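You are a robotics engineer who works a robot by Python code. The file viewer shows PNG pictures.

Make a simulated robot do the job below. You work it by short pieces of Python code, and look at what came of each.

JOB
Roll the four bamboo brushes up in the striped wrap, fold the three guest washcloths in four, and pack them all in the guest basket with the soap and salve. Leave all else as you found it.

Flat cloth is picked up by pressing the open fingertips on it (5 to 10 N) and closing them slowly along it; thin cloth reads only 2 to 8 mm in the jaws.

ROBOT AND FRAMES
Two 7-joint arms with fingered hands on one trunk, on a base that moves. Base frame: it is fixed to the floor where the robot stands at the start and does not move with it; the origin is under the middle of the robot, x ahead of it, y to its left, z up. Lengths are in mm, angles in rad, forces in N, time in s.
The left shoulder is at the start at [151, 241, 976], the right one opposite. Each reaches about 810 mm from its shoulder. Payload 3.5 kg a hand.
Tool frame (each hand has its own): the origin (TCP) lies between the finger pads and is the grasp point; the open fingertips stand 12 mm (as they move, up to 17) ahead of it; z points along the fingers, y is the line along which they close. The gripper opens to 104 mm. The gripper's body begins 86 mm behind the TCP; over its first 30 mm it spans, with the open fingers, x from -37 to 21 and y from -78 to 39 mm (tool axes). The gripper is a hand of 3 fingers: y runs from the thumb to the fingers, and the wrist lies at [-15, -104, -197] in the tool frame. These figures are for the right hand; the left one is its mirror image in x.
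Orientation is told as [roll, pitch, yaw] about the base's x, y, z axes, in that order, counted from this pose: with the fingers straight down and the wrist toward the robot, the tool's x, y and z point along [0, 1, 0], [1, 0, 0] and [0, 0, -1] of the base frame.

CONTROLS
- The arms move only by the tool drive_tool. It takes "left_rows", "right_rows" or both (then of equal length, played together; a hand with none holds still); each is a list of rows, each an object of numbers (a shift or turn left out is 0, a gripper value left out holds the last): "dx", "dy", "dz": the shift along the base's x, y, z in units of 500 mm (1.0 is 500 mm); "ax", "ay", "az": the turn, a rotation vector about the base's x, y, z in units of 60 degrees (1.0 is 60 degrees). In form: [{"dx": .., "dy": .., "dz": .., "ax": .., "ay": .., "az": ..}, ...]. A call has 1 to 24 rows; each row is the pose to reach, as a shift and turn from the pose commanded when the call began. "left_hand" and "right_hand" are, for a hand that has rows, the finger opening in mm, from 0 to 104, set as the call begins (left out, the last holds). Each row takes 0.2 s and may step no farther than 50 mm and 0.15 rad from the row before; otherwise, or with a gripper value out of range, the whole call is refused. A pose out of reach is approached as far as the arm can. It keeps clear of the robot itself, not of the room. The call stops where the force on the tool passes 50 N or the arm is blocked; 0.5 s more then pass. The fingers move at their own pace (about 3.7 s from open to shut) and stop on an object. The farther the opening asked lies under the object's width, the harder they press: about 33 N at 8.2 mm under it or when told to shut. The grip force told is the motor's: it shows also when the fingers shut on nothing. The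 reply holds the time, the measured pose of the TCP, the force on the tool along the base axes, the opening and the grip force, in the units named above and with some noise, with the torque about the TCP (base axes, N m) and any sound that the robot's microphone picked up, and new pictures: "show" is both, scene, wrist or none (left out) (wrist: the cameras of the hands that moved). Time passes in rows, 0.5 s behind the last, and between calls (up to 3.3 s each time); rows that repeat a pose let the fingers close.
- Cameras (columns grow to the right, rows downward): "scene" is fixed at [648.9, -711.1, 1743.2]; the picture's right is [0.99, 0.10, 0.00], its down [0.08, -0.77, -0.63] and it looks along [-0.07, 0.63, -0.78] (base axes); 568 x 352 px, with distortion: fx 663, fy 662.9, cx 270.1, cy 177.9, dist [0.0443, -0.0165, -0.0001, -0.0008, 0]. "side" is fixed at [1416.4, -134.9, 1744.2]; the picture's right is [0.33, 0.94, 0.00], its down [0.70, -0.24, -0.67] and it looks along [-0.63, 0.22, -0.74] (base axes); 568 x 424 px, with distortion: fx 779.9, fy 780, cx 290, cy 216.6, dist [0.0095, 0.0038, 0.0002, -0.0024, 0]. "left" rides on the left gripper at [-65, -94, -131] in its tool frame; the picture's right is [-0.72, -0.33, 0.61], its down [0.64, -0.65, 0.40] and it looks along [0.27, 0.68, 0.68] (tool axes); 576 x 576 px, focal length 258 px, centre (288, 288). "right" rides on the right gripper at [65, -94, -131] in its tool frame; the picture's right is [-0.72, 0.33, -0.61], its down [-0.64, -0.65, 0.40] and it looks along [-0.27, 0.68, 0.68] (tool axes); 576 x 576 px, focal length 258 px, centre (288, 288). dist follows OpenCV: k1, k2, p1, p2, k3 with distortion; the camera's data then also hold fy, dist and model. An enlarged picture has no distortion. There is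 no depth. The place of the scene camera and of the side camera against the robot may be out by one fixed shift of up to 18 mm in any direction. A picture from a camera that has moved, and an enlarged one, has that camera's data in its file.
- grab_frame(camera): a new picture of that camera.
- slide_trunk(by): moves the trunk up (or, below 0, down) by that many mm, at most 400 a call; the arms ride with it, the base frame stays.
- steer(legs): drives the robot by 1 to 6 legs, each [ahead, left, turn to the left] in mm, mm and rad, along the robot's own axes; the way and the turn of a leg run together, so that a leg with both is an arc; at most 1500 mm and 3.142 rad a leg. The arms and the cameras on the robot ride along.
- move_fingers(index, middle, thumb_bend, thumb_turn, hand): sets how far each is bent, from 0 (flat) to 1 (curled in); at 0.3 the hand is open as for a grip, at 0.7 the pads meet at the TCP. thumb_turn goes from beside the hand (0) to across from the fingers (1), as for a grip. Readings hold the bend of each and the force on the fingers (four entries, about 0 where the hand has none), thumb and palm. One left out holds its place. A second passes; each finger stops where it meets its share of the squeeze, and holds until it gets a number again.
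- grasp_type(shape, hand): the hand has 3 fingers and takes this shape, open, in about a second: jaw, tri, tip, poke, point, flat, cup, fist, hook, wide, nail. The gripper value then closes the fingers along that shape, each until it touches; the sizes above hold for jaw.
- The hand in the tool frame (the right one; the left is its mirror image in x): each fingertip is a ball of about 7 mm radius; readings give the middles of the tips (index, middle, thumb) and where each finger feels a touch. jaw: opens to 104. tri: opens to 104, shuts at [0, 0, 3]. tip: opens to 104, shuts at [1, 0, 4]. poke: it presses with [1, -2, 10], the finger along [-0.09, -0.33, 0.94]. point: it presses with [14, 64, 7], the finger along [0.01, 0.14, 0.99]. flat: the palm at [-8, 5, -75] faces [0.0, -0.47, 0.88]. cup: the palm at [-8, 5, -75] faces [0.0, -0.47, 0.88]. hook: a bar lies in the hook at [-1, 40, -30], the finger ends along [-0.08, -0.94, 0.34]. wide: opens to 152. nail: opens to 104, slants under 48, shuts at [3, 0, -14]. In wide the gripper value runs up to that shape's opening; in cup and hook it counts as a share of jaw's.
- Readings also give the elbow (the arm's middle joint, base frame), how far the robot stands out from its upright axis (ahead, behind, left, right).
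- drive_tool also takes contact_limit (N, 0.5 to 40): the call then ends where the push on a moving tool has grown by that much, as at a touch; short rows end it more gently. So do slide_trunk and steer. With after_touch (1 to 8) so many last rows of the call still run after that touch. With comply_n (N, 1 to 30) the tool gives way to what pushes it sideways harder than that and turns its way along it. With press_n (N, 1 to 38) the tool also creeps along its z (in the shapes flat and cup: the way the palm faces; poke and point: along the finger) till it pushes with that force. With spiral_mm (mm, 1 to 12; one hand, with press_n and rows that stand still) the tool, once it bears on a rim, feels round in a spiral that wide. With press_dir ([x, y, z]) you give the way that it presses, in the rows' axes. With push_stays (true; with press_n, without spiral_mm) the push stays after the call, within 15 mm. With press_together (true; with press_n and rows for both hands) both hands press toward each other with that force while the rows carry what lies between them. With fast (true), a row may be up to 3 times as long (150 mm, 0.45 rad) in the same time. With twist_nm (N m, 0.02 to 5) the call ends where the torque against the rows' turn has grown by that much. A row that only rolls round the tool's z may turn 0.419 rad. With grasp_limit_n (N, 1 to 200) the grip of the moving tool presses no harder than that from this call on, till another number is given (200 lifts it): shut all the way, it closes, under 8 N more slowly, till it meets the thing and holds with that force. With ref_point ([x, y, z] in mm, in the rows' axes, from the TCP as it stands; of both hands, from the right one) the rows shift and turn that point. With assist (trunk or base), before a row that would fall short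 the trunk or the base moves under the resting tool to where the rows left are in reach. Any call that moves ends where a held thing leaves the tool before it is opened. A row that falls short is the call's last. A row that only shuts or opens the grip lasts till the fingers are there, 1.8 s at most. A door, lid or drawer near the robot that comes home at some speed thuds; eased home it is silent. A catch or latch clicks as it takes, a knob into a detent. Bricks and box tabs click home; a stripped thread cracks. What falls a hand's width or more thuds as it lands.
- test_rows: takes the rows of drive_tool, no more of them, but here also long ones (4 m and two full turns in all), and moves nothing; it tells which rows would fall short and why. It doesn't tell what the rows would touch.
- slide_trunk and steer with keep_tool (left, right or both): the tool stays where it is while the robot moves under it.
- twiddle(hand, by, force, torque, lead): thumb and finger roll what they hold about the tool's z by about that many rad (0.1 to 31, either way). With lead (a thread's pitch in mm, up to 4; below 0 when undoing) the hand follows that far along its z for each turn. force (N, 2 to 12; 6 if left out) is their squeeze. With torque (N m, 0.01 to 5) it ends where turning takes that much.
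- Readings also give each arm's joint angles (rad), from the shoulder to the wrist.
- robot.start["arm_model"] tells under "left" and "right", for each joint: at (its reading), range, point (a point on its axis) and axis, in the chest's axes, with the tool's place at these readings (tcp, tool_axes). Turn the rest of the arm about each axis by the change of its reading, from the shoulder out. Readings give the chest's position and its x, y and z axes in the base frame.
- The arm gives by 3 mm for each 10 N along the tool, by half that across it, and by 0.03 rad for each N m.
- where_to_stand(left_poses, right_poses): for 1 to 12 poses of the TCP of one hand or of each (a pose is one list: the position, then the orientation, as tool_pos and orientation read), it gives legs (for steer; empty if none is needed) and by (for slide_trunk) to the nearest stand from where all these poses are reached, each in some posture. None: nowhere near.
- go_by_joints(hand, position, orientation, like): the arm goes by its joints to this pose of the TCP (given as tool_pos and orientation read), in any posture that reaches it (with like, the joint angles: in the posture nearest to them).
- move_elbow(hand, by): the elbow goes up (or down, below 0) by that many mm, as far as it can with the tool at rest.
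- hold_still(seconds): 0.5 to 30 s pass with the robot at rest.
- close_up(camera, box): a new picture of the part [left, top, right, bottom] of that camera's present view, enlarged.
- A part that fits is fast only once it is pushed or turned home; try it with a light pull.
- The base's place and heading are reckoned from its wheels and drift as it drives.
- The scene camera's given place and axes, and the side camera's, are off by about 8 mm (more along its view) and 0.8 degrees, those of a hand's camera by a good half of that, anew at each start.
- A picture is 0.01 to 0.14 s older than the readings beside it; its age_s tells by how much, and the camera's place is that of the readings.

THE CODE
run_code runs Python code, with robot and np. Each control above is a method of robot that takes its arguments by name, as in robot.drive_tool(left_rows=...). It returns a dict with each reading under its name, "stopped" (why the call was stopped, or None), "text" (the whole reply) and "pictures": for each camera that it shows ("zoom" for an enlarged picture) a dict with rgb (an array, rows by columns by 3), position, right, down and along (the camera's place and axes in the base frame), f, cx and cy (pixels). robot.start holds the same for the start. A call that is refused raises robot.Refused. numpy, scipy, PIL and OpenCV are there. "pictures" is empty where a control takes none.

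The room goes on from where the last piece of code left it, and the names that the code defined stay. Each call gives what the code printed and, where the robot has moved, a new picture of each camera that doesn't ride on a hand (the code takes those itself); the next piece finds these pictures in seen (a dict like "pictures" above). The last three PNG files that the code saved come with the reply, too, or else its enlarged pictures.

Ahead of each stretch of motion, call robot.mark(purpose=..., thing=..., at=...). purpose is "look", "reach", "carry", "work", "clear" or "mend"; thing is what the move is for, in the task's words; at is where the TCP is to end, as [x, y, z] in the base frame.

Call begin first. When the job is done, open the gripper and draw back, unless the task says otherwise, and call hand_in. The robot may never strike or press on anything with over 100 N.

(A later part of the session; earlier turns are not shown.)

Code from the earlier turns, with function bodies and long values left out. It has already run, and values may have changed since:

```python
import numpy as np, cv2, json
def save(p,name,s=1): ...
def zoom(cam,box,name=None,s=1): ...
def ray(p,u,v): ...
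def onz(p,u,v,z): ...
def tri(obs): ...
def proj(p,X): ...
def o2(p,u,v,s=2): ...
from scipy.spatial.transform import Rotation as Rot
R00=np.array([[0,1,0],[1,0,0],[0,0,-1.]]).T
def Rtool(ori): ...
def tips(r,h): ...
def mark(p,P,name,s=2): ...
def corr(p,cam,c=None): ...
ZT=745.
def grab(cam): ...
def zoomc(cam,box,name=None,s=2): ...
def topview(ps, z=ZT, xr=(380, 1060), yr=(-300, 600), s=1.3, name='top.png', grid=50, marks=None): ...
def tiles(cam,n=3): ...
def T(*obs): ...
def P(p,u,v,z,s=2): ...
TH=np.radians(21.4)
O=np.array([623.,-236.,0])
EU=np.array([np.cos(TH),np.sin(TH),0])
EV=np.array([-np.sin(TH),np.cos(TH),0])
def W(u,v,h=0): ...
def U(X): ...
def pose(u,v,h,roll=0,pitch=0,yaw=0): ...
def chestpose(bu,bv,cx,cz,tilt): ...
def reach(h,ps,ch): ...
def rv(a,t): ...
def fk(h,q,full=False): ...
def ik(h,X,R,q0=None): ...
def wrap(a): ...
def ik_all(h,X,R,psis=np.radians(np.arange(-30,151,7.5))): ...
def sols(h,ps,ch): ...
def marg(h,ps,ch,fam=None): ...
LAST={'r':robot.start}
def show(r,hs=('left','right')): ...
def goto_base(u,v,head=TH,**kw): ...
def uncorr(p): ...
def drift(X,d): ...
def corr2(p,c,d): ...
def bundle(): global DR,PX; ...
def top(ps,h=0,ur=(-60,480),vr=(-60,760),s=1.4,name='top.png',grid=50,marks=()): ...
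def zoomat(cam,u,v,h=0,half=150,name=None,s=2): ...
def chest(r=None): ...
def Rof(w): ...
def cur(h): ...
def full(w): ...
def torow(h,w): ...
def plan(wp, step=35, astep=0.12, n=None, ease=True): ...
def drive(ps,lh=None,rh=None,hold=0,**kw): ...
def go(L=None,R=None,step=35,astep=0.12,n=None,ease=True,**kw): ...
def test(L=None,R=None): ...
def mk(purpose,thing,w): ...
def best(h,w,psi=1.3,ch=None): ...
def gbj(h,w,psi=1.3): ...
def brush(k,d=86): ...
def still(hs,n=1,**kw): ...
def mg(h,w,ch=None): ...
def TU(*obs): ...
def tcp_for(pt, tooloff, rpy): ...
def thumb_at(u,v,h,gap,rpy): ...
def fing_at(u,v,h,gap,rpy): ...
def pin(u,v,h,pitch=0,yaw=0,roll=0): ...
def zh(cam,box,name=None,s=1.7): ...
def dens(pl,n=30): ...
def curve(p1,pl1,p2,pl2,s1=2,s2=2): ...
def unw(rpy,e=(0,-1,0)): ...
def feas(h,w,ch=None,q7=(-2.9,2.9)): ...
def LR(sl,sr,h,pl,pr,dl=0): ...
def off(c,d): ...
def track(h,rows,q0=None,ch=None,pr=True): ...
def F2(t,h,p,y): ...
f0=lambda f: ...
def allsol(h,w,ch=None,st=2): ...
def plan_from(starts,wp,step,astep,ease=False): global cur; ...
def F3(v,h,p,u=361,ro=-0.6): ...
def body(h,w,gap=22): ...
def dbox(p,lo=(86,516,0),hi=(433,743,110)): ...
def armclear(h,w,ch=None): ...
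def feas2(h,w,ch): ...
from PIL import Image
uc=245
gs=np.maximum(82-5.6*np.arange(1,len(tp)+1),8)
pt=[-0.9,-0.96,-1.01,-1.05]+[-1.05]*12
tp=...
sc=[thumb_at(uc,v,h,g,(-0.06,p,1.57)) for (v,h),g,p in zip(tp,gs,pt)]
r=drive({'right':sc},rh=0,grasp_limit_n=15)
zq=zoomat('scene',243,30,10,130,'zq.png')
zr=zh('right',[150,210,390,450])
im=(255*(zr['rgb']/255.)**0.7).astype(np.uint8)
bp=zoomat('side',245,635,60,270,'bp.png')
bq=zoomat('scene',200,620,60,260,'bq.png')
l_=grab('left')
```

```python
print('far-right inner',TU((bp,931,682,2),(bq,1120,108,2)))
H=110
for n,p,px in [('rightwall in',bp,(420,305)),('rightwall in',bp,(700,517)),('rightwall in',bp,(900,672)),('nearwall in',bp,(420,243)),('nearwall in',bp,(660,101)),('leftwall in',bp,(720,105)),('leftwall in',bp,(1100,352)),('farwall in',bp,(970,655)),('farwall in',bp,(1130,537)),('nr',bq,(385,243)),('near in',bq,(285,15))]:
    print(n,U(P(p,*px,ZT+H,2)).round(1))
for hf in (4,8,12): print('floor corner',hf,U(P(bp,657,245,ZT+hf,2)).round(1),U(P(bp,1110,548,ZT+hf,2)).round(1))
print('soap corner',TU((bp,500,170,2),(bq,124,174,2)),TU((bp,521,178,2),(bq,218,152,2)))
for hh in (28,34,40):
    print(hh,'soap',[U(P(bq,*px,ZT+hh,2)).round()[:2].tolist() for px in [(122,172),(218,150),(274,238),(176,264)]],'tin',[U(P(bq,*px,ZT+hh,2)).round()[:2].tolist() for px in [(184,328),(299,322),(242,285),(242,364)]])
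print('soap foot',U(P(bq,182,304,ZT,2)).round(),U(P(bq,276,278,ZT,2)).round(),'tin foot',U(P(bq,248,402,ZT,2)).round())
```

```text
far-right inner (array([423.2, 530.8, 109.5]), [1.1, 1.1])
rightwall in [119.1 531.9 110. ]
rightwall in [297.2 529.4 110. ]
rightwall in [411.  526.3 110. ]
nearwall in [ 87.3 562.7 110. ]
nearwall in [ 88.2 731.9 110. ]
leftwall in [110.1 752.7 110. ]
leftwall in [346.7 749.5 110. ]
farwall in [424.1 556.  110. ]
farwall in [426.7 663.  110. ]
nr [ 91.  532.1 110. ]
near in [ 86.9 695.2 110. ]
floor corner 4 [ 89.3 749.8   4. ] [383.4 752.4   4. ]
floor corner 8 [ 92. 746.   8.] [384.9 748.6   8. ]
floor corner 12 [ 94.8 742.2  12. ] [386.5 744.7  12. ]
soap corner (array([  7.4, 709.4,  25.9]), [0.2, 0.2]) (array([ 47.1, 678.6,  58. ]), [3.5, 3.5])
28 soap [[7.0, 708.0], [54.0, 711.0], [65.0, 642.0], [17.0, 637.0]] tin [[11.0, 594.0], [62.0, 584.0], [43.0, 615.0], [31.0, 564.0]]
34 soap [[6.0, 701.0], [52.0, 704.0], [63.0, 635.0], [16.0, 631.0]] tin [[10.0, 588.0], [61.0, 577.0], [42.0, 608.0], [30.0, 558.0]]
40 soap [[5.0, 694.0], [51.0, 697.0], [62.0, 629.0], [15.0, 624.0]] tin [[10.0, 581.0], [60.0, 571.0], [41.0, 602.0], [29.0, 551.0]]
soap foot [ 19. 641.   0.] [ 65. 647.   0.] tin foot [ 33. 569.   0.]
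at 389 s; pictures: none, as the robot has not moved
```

```python
PS={'p1':('right',(322,592,36,-0.06,-0.33,0)),'p1a':('right',(400,592,118,-0.06,-0.4,0)),'p2':('right',(195,600,36,0,-0.1,0)),'p3':('right',(250,600,62,0,-0.35,0)),
    'scN':('right',thumb_at(-11,147,-28,70,(0,-0.95,0))),'scN2':('right',thumb_at(-11,180,15,0,(0,-0.95,0))),
    'swO':('right',(182,147,13,0,0,1.57)),'swO2':('right',(100,147,13,0,0,1.57)),'swP':('right',(436,180,13,-0.5,0,1.57)),'swP0':('right',(436,180,13,-0.3,0,1.57)),
    'rollL':('left',(87,372,14,0,0.1,0)),'rollLp':('left',(290,705,35,0,0.3,-1.57)),
    'tinR':('right',(36,592,15,0,0.2,1.57)),'soapR':('right',(36,677,15,0,0,1.57)),'tinP':('right',(125,585,22,0,0.2,1.57)),'soapP':('right',(125,680,22,0,0,1.57))}
for dz in (0,-40):
  for bv in (450,480,510,540):
    ch=chestpose(-234,bv,65,1143+dz,.185)
    print(dz,bv,{k:feas2(h,w,ch) for k,(h,w) in PS.items()})
ch=chestpose(-234,490,65,1143,.185)
for k in ('p1','p1a','p2','p3','tinR','soapR','tinP','soapP'): print(k,[a for a in armclear(*PS[k],ch) if a[0]>20][::2])
def alls(h,w,ch):
    w=full(w); ps=[float(a) for a in W(*w[:3])]+[float(a) for a in Rot.from_matrix(Rof(w)@R00.T).as_euler('xyz')]
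    return [(round(np.degrees(s[0])),round(float(s[2]),2),s[1].round(2).tolist(),U(s[3]).round().tolist()) for s in sols(h,ps,ch) if s[1][1]<1.6]
for s in alls(*PS['scN'],ch)[::3]: print(s)
```

```text
0 450 {'p1': 0.11, 'p1a': 0.06, 'p2': 0.18, 'p3': 0.18, 'scN': 0.5, 'scN2': 0.21, 'swO': 0.81, 'swO2': 0.52, 'swP': 0.74, 'swP0': -1, 'rollL': 0.28, 'rollLp': 0.86, 'tinR': 0.36, 'soapR': 0.21, 'tinP': 0.38, 'soapP': 0.19}
0 480 {'p1': 0.23, 'p1a': 0.19, 'p2': 0.28, 'p3': 0.28, 'scN': 0.42, 'scN2': 0.22, 'swO': 0.88, 'swO2': 0.58, 'swP': 0.63, 'swP0': -1, 'rollL': 0.23, 'rollLp': 0.88, 'tinR': 0.45, 'soapR': 0.31, 'tinP': 0.48, 'soapP': 0.3}
0 510 {'p1': 0.34, 'p1a': 0.3, 'p2': 0.34, 'p3': 0.36, 'scN': 0.35, 'scN2': 0.25, 'swO': 0.95, 'swO2': 0.66, 'swP': 0.47, 'swP0': -1, 'rollL': 0.18, 'rollLp': 0.89, 'tinR': 0.53, 'soapR': 0.41, 'tinP': 0.58, 'soapP': 0.4}
0 540 {'p1': 0.44, 'p1a': 0.41, 'p2': 0.38, 'p3': 0.39, 'scN': 0.37, 'scN2': 0.28, 'swO': 0.92, 'swO2': 0.74, 'swP': -1, 'swP0': -1, 'rollL': 0.1, 'rollLp': 0.89, 'tinR': 0.45, 'soapR': 0.51, 'tinP': 0.67, 'soapP': 0.5}
-40 450 {'p1': 0.13, 'p1a': 0.08, 'p2': 0.17, 'p3': 0.17, 'scN': 0.26, 'scN2': 0.1, 'swO': 0.74, 'swO2': 0.44, 'swP': 0.88, 'swP0': 0.44, 'rollL': 0.27, 'rollLp': 0.81, 'tinR': 0.34, 'soapR': 0.21, 'tinP': 0.39, 'soapP': 0.2}
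-40 480 {'p1': 0.25, 'p1a': 0.21, 'p2': 0.25, 'p3': 0.27, 'scN': 0.26, 'scN2': 0.16, 'swO': 0.8, 'swO2': 0.5, 'swP': 0.8, 'swP0': -1, 'rollL': 0.21, 'rollLp': 0.82, 'tinR': 0.44, 'soapR': 0.3, 'tinP': 0.49, 'soapP': 0.31}
-40 510 {'p1': 0.35, 'p1a': 0.32, 'p2': 0.33, 'p3': 0.31, 'scN': 0.28, 'scN2': 0.19, 'swO': 0.88, 'swO2': 0.58, 'swP': 0.68, 'swP0': -1, 'rollL': 0.15, 'rollLp': 0.83, 'tinR': 0.46, 'soapR': 0.4, 'tinP': 0.59, 'soapP': 0.41}
-40 540 {'p1': 0.45, 'p1a': 0.42, 'p2': 0.39, 'p3': 0.36, 'scN': 0.31, 'scN2': 0.22, 'swO': 0.88, 'swO2': 0.67, 'swP': 0.5, 'swP0': -1, 'rollL': 0.08, 'rollLp': 0.84, 'tinR': 0.37, 'soapR': 0.5, 'tinP': 0.61, 'soapP': 0.51}
p1 [(22, 0.1, 68), (38, 0.18, 73), (53, 0.24, 79), (68, 0.26, 79), (82, 0.26, 79), (98, 0.23, 79), (112, 0.17, 79), (128, 0.09, 79)]
p1a [(22, 0.02, 126), (38, 0.1, 134), (53, 0.17, 142), (68, 0.21, 149), (82, 0.23, 149), (98, 0.22, 149), (112, 0.18, 149), (128, 0.12, 149), (142, 0.04, 149)]
p2 [(22, 0.17, 96), (38, 0.25, 95), (53, 0.26, 100), (68, 0.27, 109), (82, 0.3, 113), (98, 0.25, 113), (112, 0.18, 113), (128, 0.08, 113)]
p3 [(22, 0.17, 85), (38, 0.25, 86), (53, 0.29, 92), (68, 0.31, 101), (82, 0.3, 101), (98, 0.26, 101), (112, 0.18, 101), (128, 0.09, 101)]
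tinR [(22, 0.32, 115), (38, 0.41, 115), (53, 0.47, 118), (68, 0.49, 121), (82, 0.47, 124), (98, 0.42, 124), (112, 0.33, 124), (128, 0.22, 124), (142, 0.09, 124)]
soapR [(22, 0.23, 99), (38, 0.3, 96), (53, 0.34, 98), (68, 0.35, 104), (82, 0.33, 108), (98, 0.27, 108), (112, 0.19, 108), (128, 0.09, 108)]
tinP [(22, 0.27, 110), (38, 0.38, 117), (53, 0.46, 122), (68, 0.51, 125), (82, 0.52, 126), (98, 0.49, 126), (112, 0.42, 126), (128, 0.32, 126), (142, 0.2, 126)]
soapP [(22, 0.15, 86), (38, 0.24, 93), (53, 0.3, 101), (68, 0.33, 109), (82, 0.33, 109), (98, 0.3, 109), (112, 0.24, 109), (128, 0.15, 109), (142, 0.04, 109)]
(38, 0.01, [-0.57, -0.39, 0.84, 1.92, 2.2, -1.06, -2.05], [-333.0, 344.0, 173.0])
(45, 0.09, [-0.65, -0.31, 0.73, 1.92, -0.82, 0.98, 1.01], [-352.0, 325.0, 182.0])
(60, 0.25, [-0.78, -0.15, 0.54, 1.92, 2.59, -0.84, -2.35], [-382.0, 279.0, 202.0])
(68, 0.33, [-0.83, -0.06, 0.45, 1.92, -0.39, 0.79, 0.65], [-391.0, 254.0, 212.0])
(90, 0.22, [-0.93, 0.24, 0.22, 1.92, 0.17, 0.75, 0.17], [-399.0, 173.0, 240.0])
(112, 0.1, [-0.96, 0.54, -0.01, 1.92, -2.47, -0.89, 2.9], [-373.0, 94.0, 262.0])
(120, 0.19, [-0.96, 0.65, -0.09, 1.92, 0.8, 0.96, -0.35], [-358.0, 70.0, 268.0])
(135, 0.25, [-0.9, 0.85, -0.29, 1.92, -2.12, -1.14, 2.64], [-319.0, 29.0, 275.0])
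(142, 0.31, [-0.85, 0.95, -0.42, 1.92, 1.11, 1.23, -0.56], [-295.0, 12.0, 276.0])
at 389 s; pictures: none, as the robot has not moved
```

```python
Rw=[(245,22,92,-0.06,-0.85,1.5),(240,55,150,-0.06,-0.6,1.15),(235,90,180,-0.06,-0.45,0.75)]
ps=plan({'right':Rw},20,0.1); _=track('right',ps['right'][::2])
mk('carry','folded teal guest washcloth',(322,592,36))
r=drive(ps)
zp=zoomat('side',240,90,130,150,'zp.png')
r_=grab('right'); save(r_,'r.png',1.6); l_=grab('left'); save(l_,'l.png',1.6)
```

```text
(53, np.float64(0.52), np.float64(0.17), array([ 0.65,  0.6 , -0.56,  0.99, -0.68,  1.49,  1.21]))
(53, np.float64(0.72), np.float64(0.32), array([ 0.58,  0.69, -0.5 ,  1.31, -0.78,  1.28,  1.4 ]))
(60, np.float64(0.9), np.float64(0.3), array([ 0.57,  0.84, -0.57,  1.61, -0.83,  0.99,  1.59]))
(68, np.float64(0.58), np.float64(0.4), array([ 0.6 ,  1.  , -0.66,  1.93, -1.09,  0.62,  1.99]))
(60, np.float64(0.28), np.float64(0.73), array([ 0.52,  0.93, -0.52,  2.16, -1.79,  0.65,  2.72]))
(38, np.float64(0.01), np.float64(0.44), array([ 0.41,  0.59, -0.29,  2.31, -2.23,  1.06,  2.99]))
(15, np.float64(0.06), np.float64(0.38), array([ 0.36,  0.21, -0.18,  2.39, -2.54,  1.41,  2.94]))
t 392.1 stopped: None 
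  right uvh [235.1  90.  180. ] rpy [-0.06 -0.45  0.75] F [ 0.1 -0.3 -0.1] gap 0.0 grip 14.7 q [ 0.38  0.28 -0.22  2.39 -2.53  1.37  3.  ] elb [ -66. -129.  112.]
   ["right joints allow a turn about the tool's z of: [0.175, -5.411]"]
at 393 s; pictures: scene, side, zp.png, r.png, l.png
```

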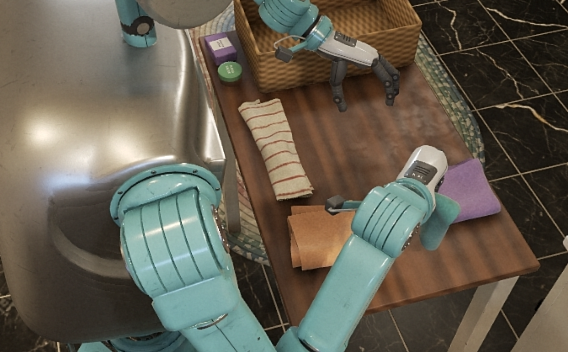

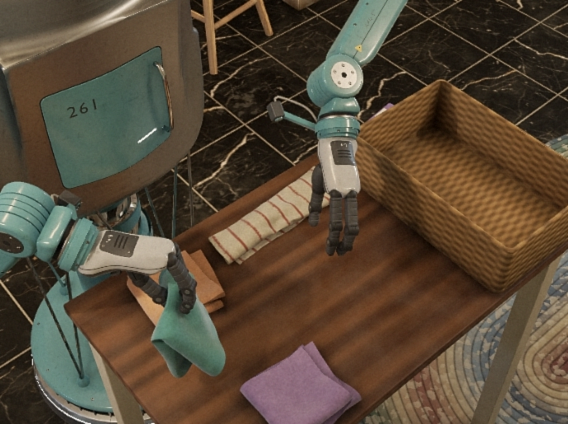

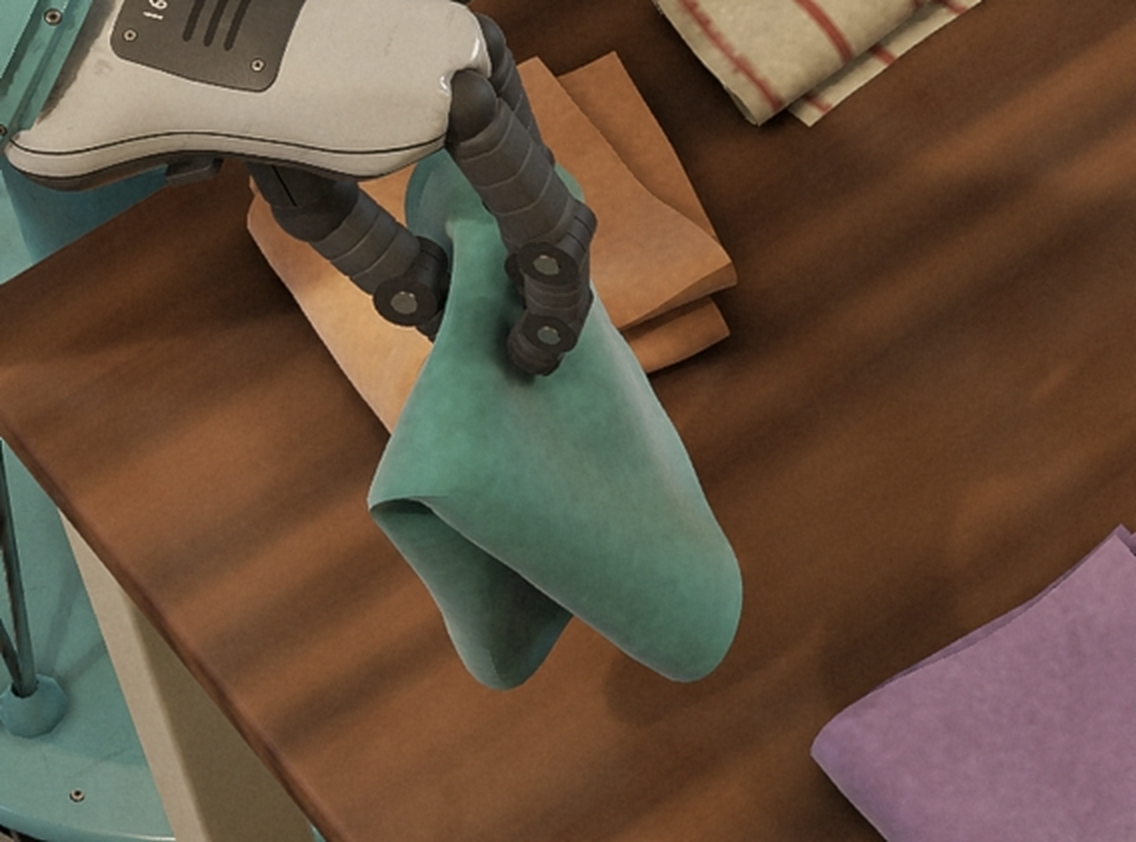

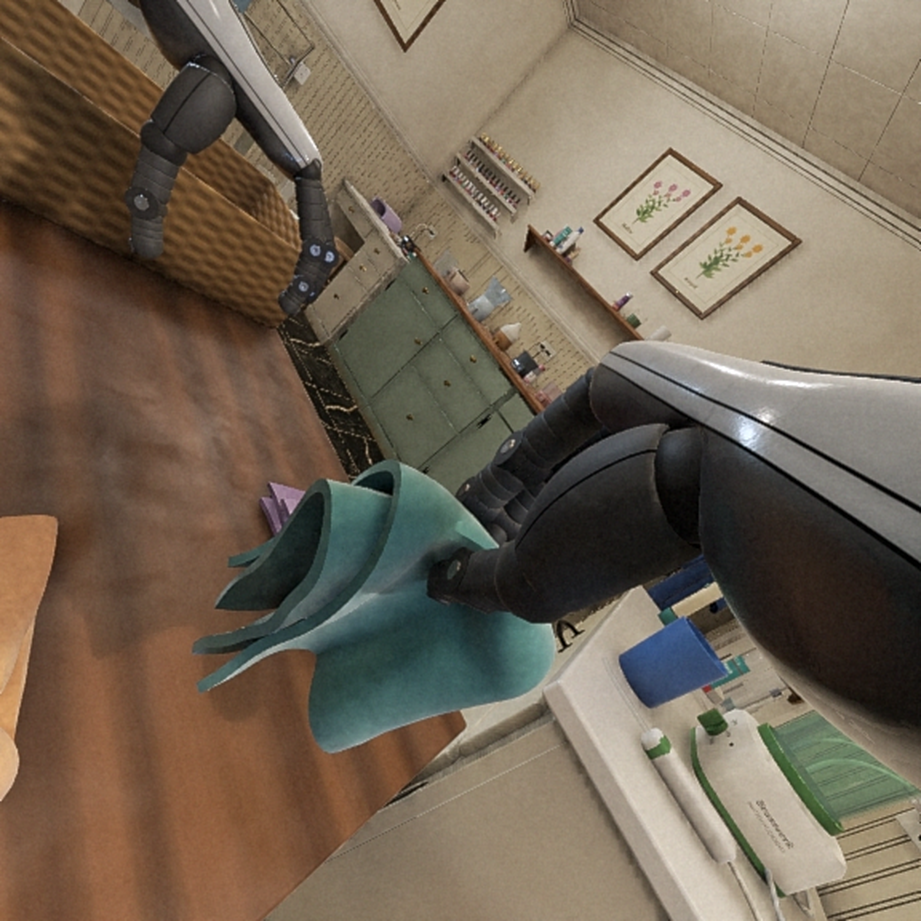

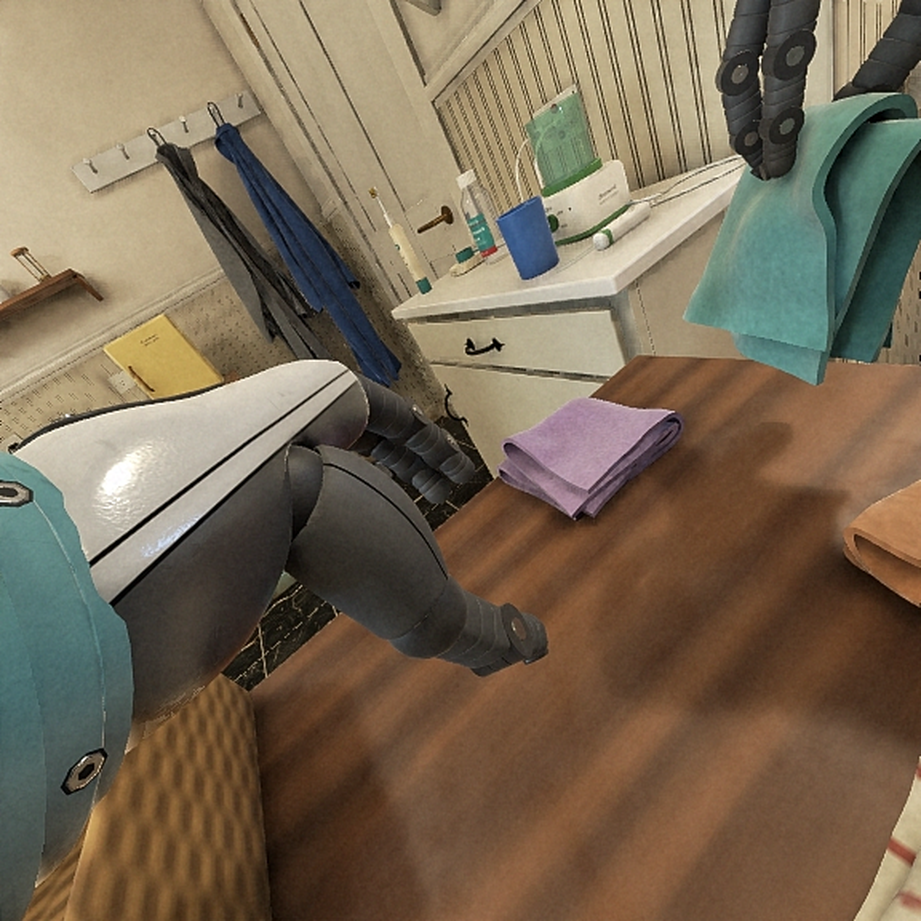

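```python
sp=grab('side'); save(sp,'s.png',2)
for px in [(213,72),(273,32),(290,5)]: print(px,U(P(sp,*px,0,1)).round())
print(LAST['r']['stands out'])
ch=chestpose(-234,490,65,1143,.185)
def minq6(w,ch):
    ss=[s for s in alls('right',w,ch) if 55<=s[0]<=120]
    if not ss: return None
    s=min(ss,key=lambda s:abs(s[2][5])); return s[0],s[2][5],s[1]
for v in (150,230,310,390):
    for p in (-0.5,-0.8):
        print(v,p,[minq6((270,v,190,-0.06,p,y),ch) for y in (0,0.3,0.6,0.9,1.2)])
```

```text
(213, 72) [-1135.  1071.  -745.]
(273, 32) [-1185.  1393.  -745.]
(290, 5) [-1283.  1561.  -745.]
[530.0, 240.0, 570.0, 380.0]
150 -0.5 [(98, -0.92, 0.12), (90, -0.45, 0.25), (90, -0.23, 0.39), (90, -0.56, 0.29), (105, 0.9, 0.16)]
150 -0.8 [(60, -0.73, 0.13), (68, -0.26, 0.28), (82, 0.21, 0.5), (90, 0.65, 0.78), (90, 1.08, 0.93)]
230 -0.5 [(112, -1.25, 0.05), (105, -0.74, 0.04), (98, -0.27, 0.28), (98, -0.26, 0.36), (105, 0.64, 0.23)]
230 -0.8 [(60, -1.06, 0.06), (60, -0.54, 0.14), (75, -0.1, 0.32), (90, 0.37, 0.56), (90, 0.8, 0.85)]
310 -0.5 [(120, -1.5, 0.07), (105, -1.06, 0.08), (105, -0.55, 0.19), (105, -0.07, 0.29), (105, 0.38, 0.38)]
310 -0.8 [(60, -1.38, 0.08), (60, -0.85, 0.09), (68, -0.38, 0.21), (82, -0.09, 0.03), (90, 0.53, 0.68)]
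390 -0.5 [(120, -1.66, 0.18), (120, -1.29, 0.13), (112, -0.82, 0.18), (105, -0.33, 0.32), (112, 0.14, 0.32)]
390 -0.8 [(60, -1.61, 0.19), (60, -1.13, 0.13), (60, -0.64, 0.18), (75, -0.19, 0.34), (90, 0.28, 0.58)]
at 393 s; pictures: s.png
```

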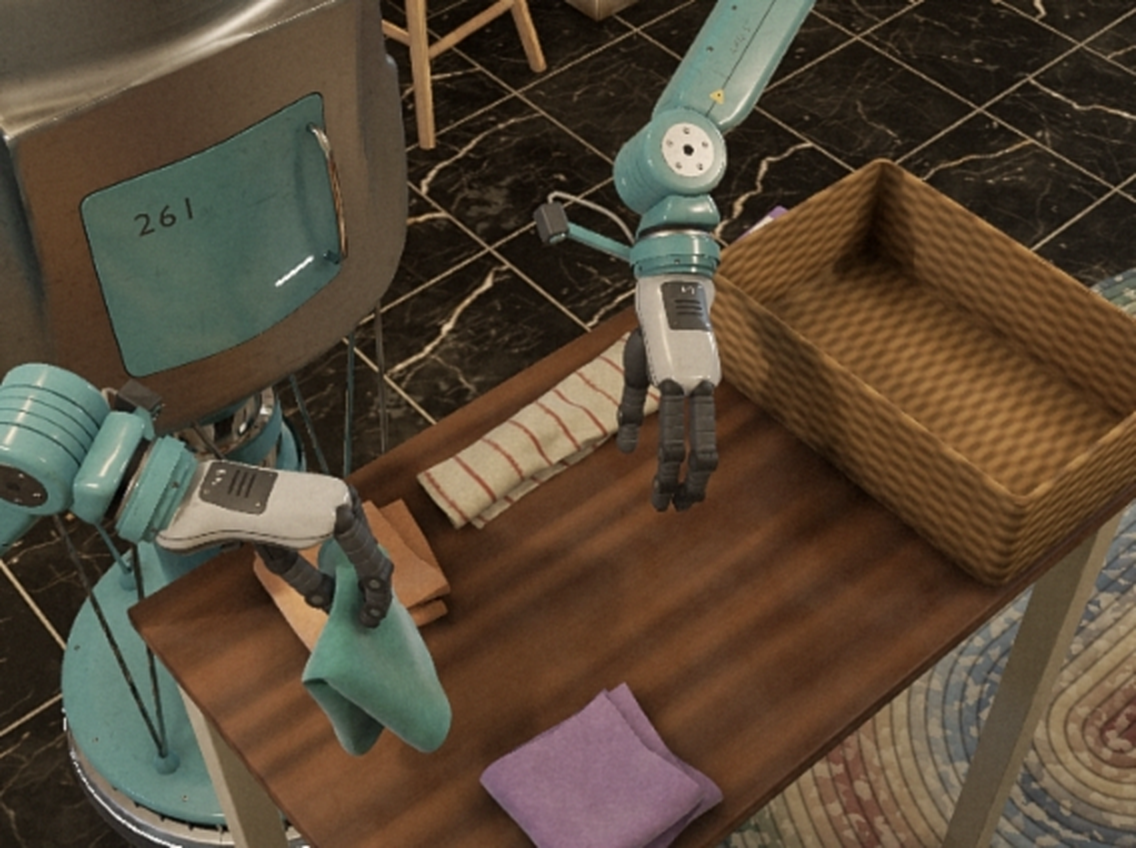

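```python
mk('carry','folded teal guest washcloth (step to the basket)',cur('right'))
r=goto_base(-234,490,keep_tool='both'); LAST['r']=r; show(r)
print([l for l in r['text'].split('\n') if not l.startswith(('left_','right_'))])
x,y,hd=r['robot x, y, heading']; print(U([x,y,0]),hd-TH)
```

```text
t 399.7 stopped: None 
  left uvh [233.1 324.8 125.6] rpy [-0.3  -0.3  -0.35] F [-0.6  2.7 -0.2] gap 69.8 grip 0.0 q [ 1.52  0.08 -1.76  1.82  0.29 -1.14  1.8 ] elb [144. 721. 316.]
  right uvh [232.8  81.  180.3] rpy [-0.06 -0.45  0.75] F [-0.2  0.2 -0.6] gap 0.0 grip 14.6 q [ 0.18  0.7   0.59  1.87 -1.6   1.4   2.33] elb [-126.   37.  173.]
['clock: 399.7', 'trunk travel left (down, up): [-236.0, 518.0]', 'robot x, y, heading: [233.2, 130.1, 0.371]', 'stands out: [530.0, 240.0, 300.0, 590.0]', 'chest position: [289.8, 152.6, 1142.2]', 'chest axes: [[0.9149, 0.3591, -0.1843], [-0.3653, 0.9309, 0.0001], [0.1716, 0.0672, 0.9829]]']
[-229.34  483.09 -745.  ] -0.0025004599267864913
at 400 s; pictures: scene, side
```

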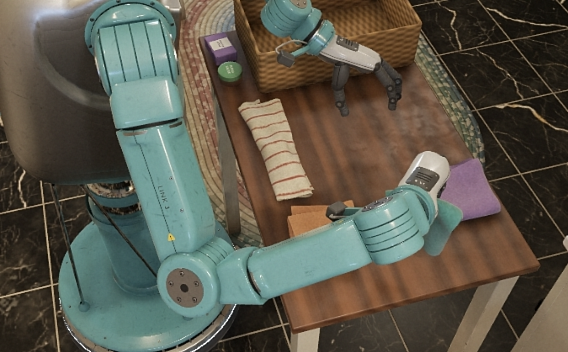

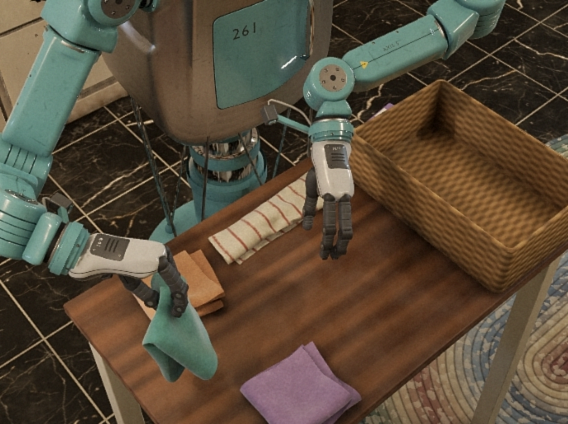

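```python
zp=zoomat('side',170,350,60,170,'zp.png')
zq=zoomat('scene',150,360,50,200,'zq.png')
T=tips(r,'left'); print([U(t).round(1) for t in T])
mark(zp,T,'zp.png'); mark(zq,T,'zq.png')
l_=grab('left'); save(l_,'l.png',1.6)
```

```text
[array([269.2, 304. , 136.5]), array([276.7, 319.6, 131.3]), array([194.7, 337. , 110.4])]
at 401 s; pictures: zp.png, zq.png, l.png
```

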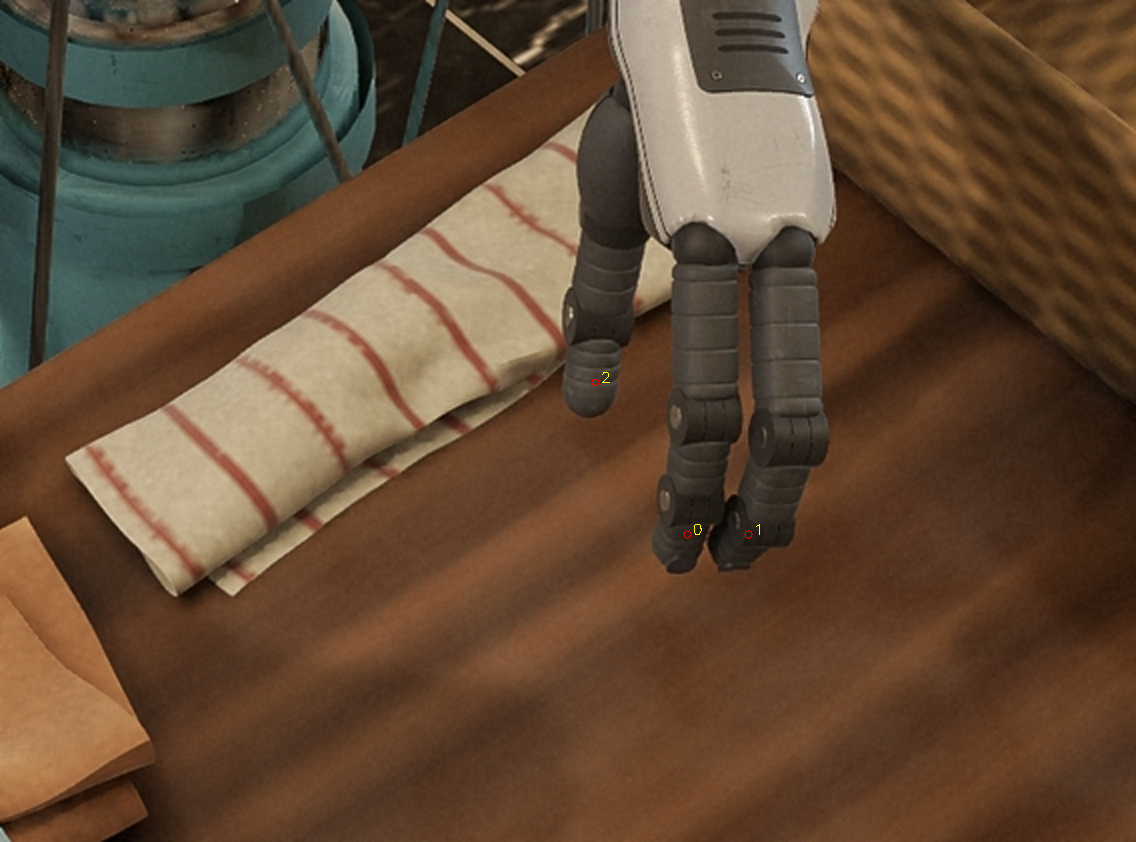

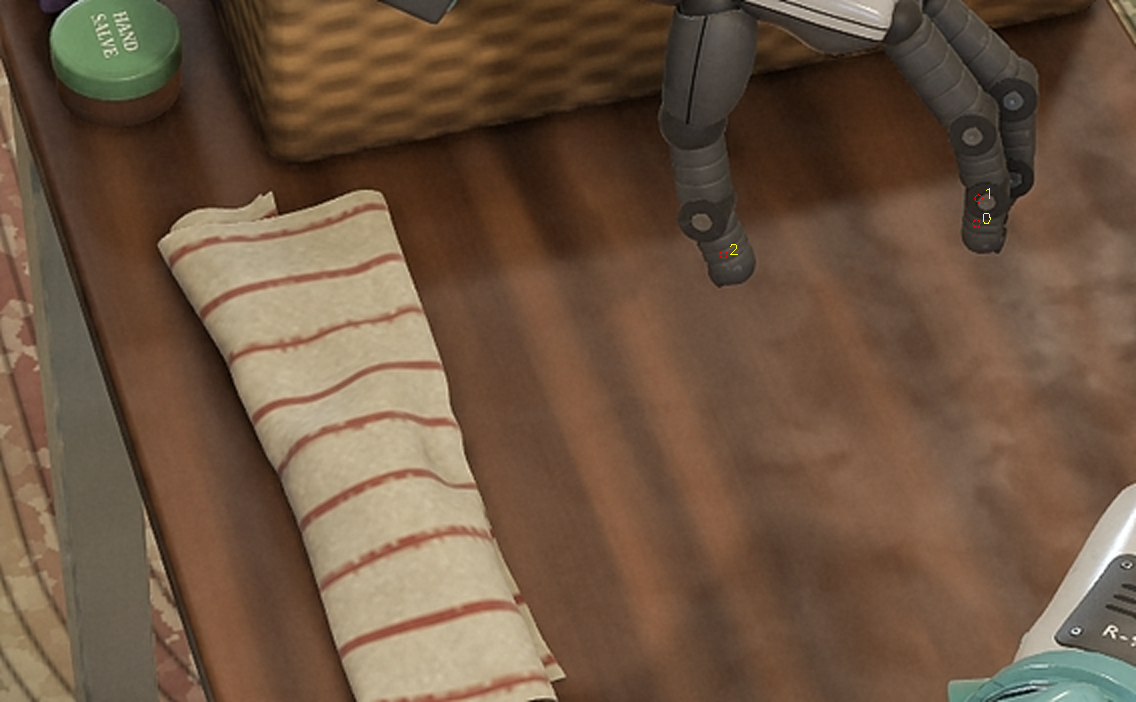

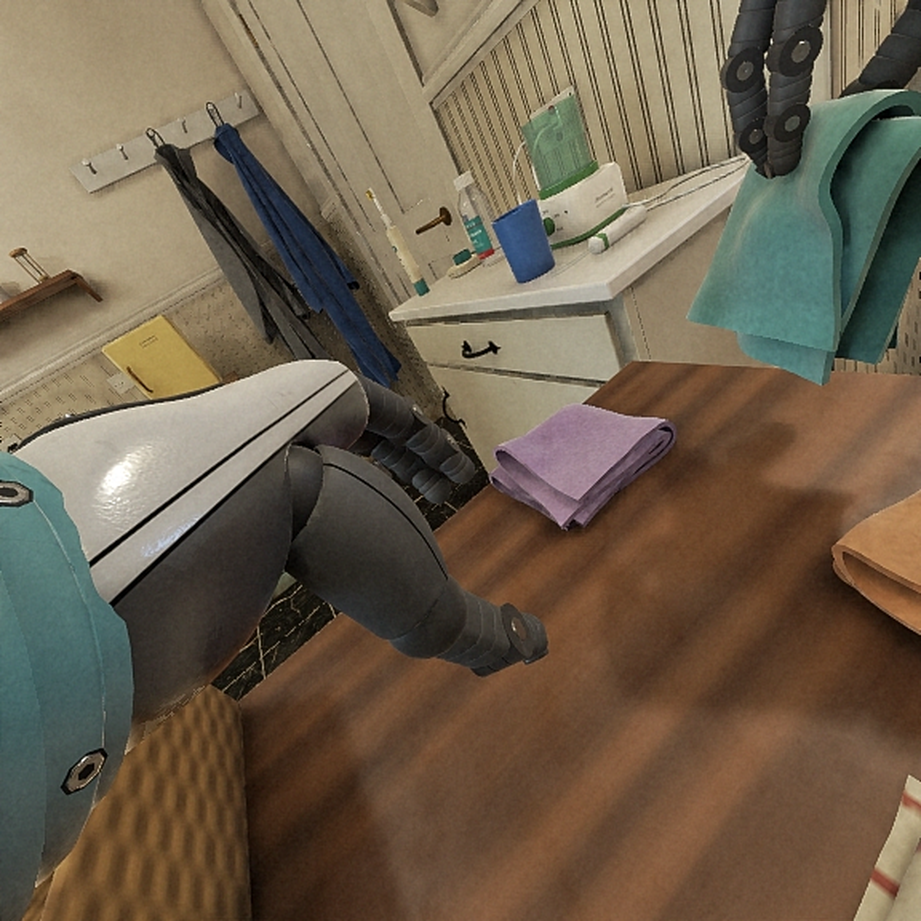

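```python
X,e=TU((zp,591,391,2),(zq,731,263,2)); print(X,e,X-U(T[2]))
fp=zoomat('side',290,170,15,230,'fp.png'); fq=zoomat('scene',290,170,15,230,'fq.png')
zl=zh('left',[280,190,576,486],'zl.png')
```

```text
[196.3 333.8 109.4] [0.4, 0.4] [ 1.56 -3.16 -0.96]
at 401 s; pictures: fp.png, fq.png, zl.png
```

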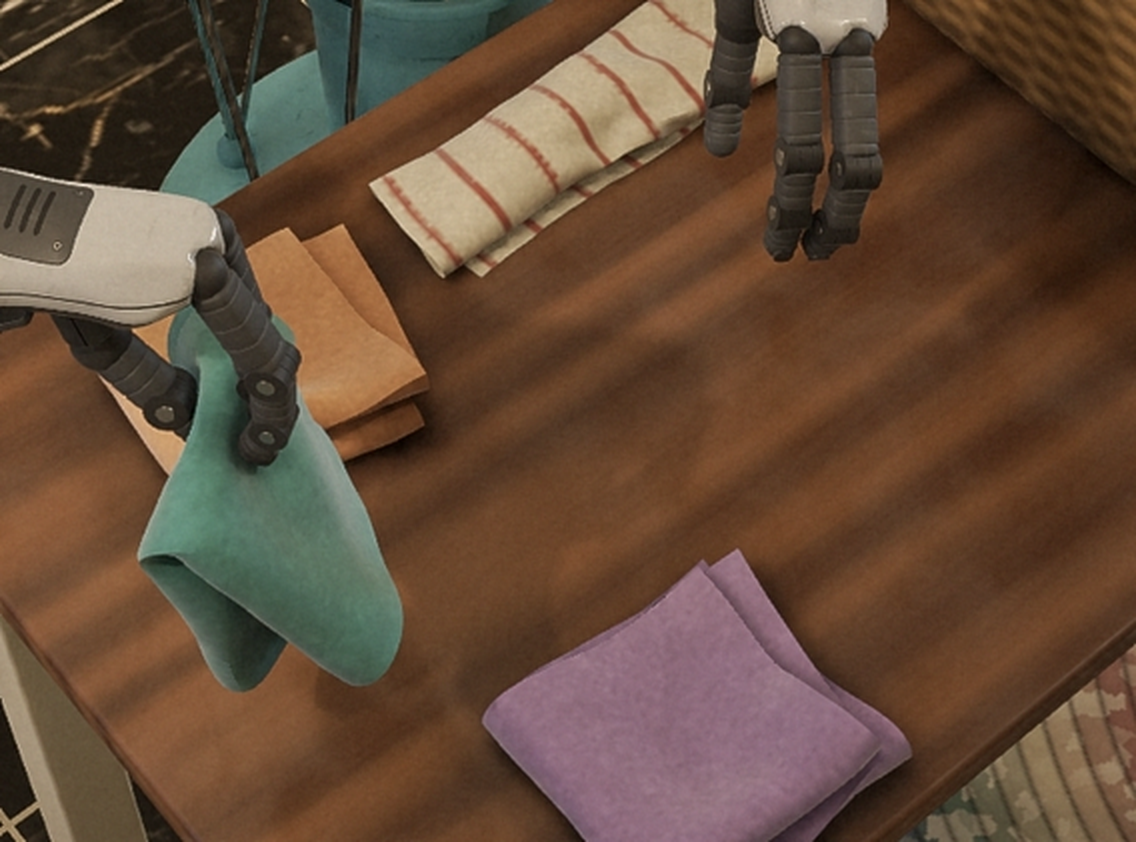

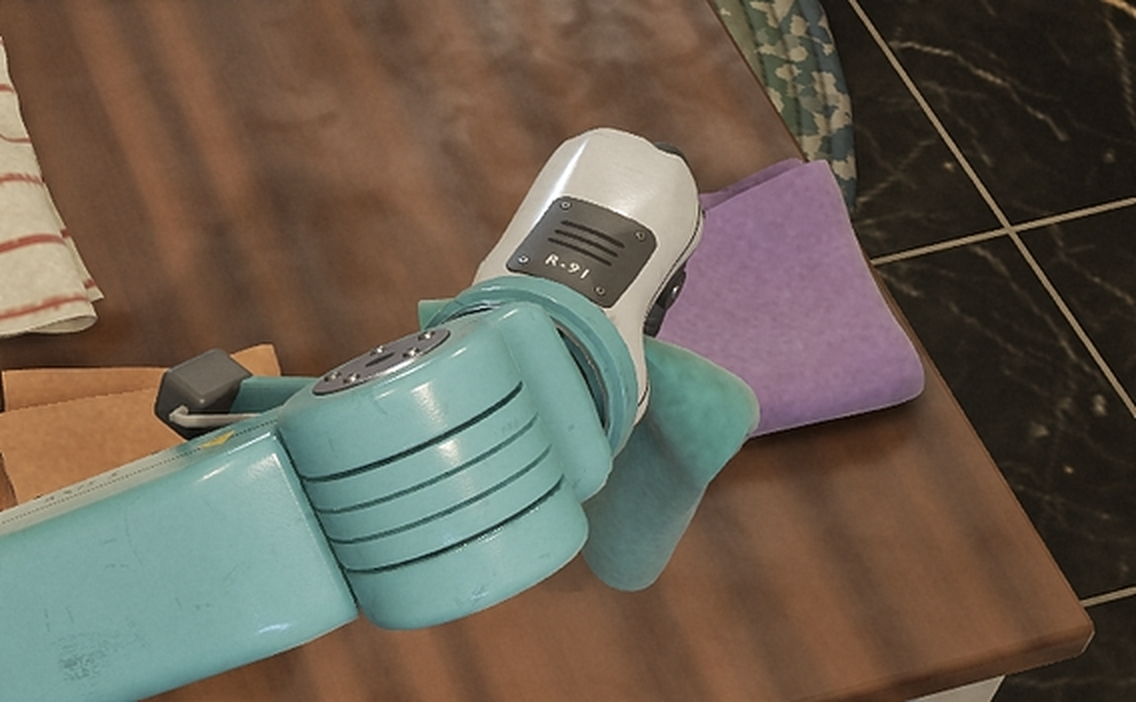

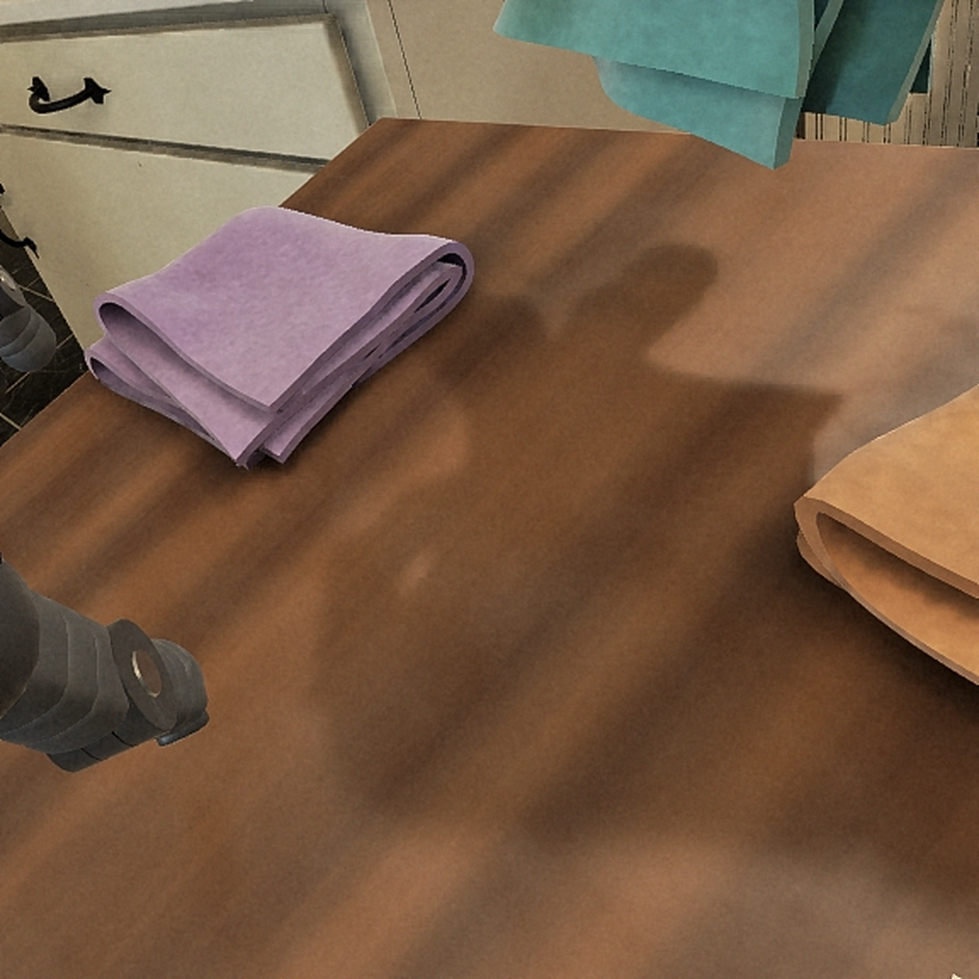

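```python
TR=tips(r,'right'); d=1.5*EU-3.2*EV
print(proj(fp,TR)*2+1, proj(fp,TR+d)*2+1)
DR=np.zeros(3)
_corr0=corr
def corr(p,cam,c=None):
    q=_corr0(p,cam,c)
    if cam in('scene','side'): q['position']=q['position']-DR
    return q
DR=DR+d; O=O-d
print(cur('left'),cur('right'))
zp=zoomat('side',87,375,10,170,'zp.png'); zq=zoomat('scene',87,375,10,230,'zq.png')
```

```text
[[282.11 402.35]
 [273.31 440.48]
 [229.63 431.85]] [[277.24 409.6 ]
 [268.37 447.88]
 [224.67 439.13]]
[234.6  321.64 125.6   -0.3   -0.3   -0.35] [234.32  77.84 180.3   -0.06  -0.45   0.75]
at 401 s; pictures: zp.png, zq.png
```

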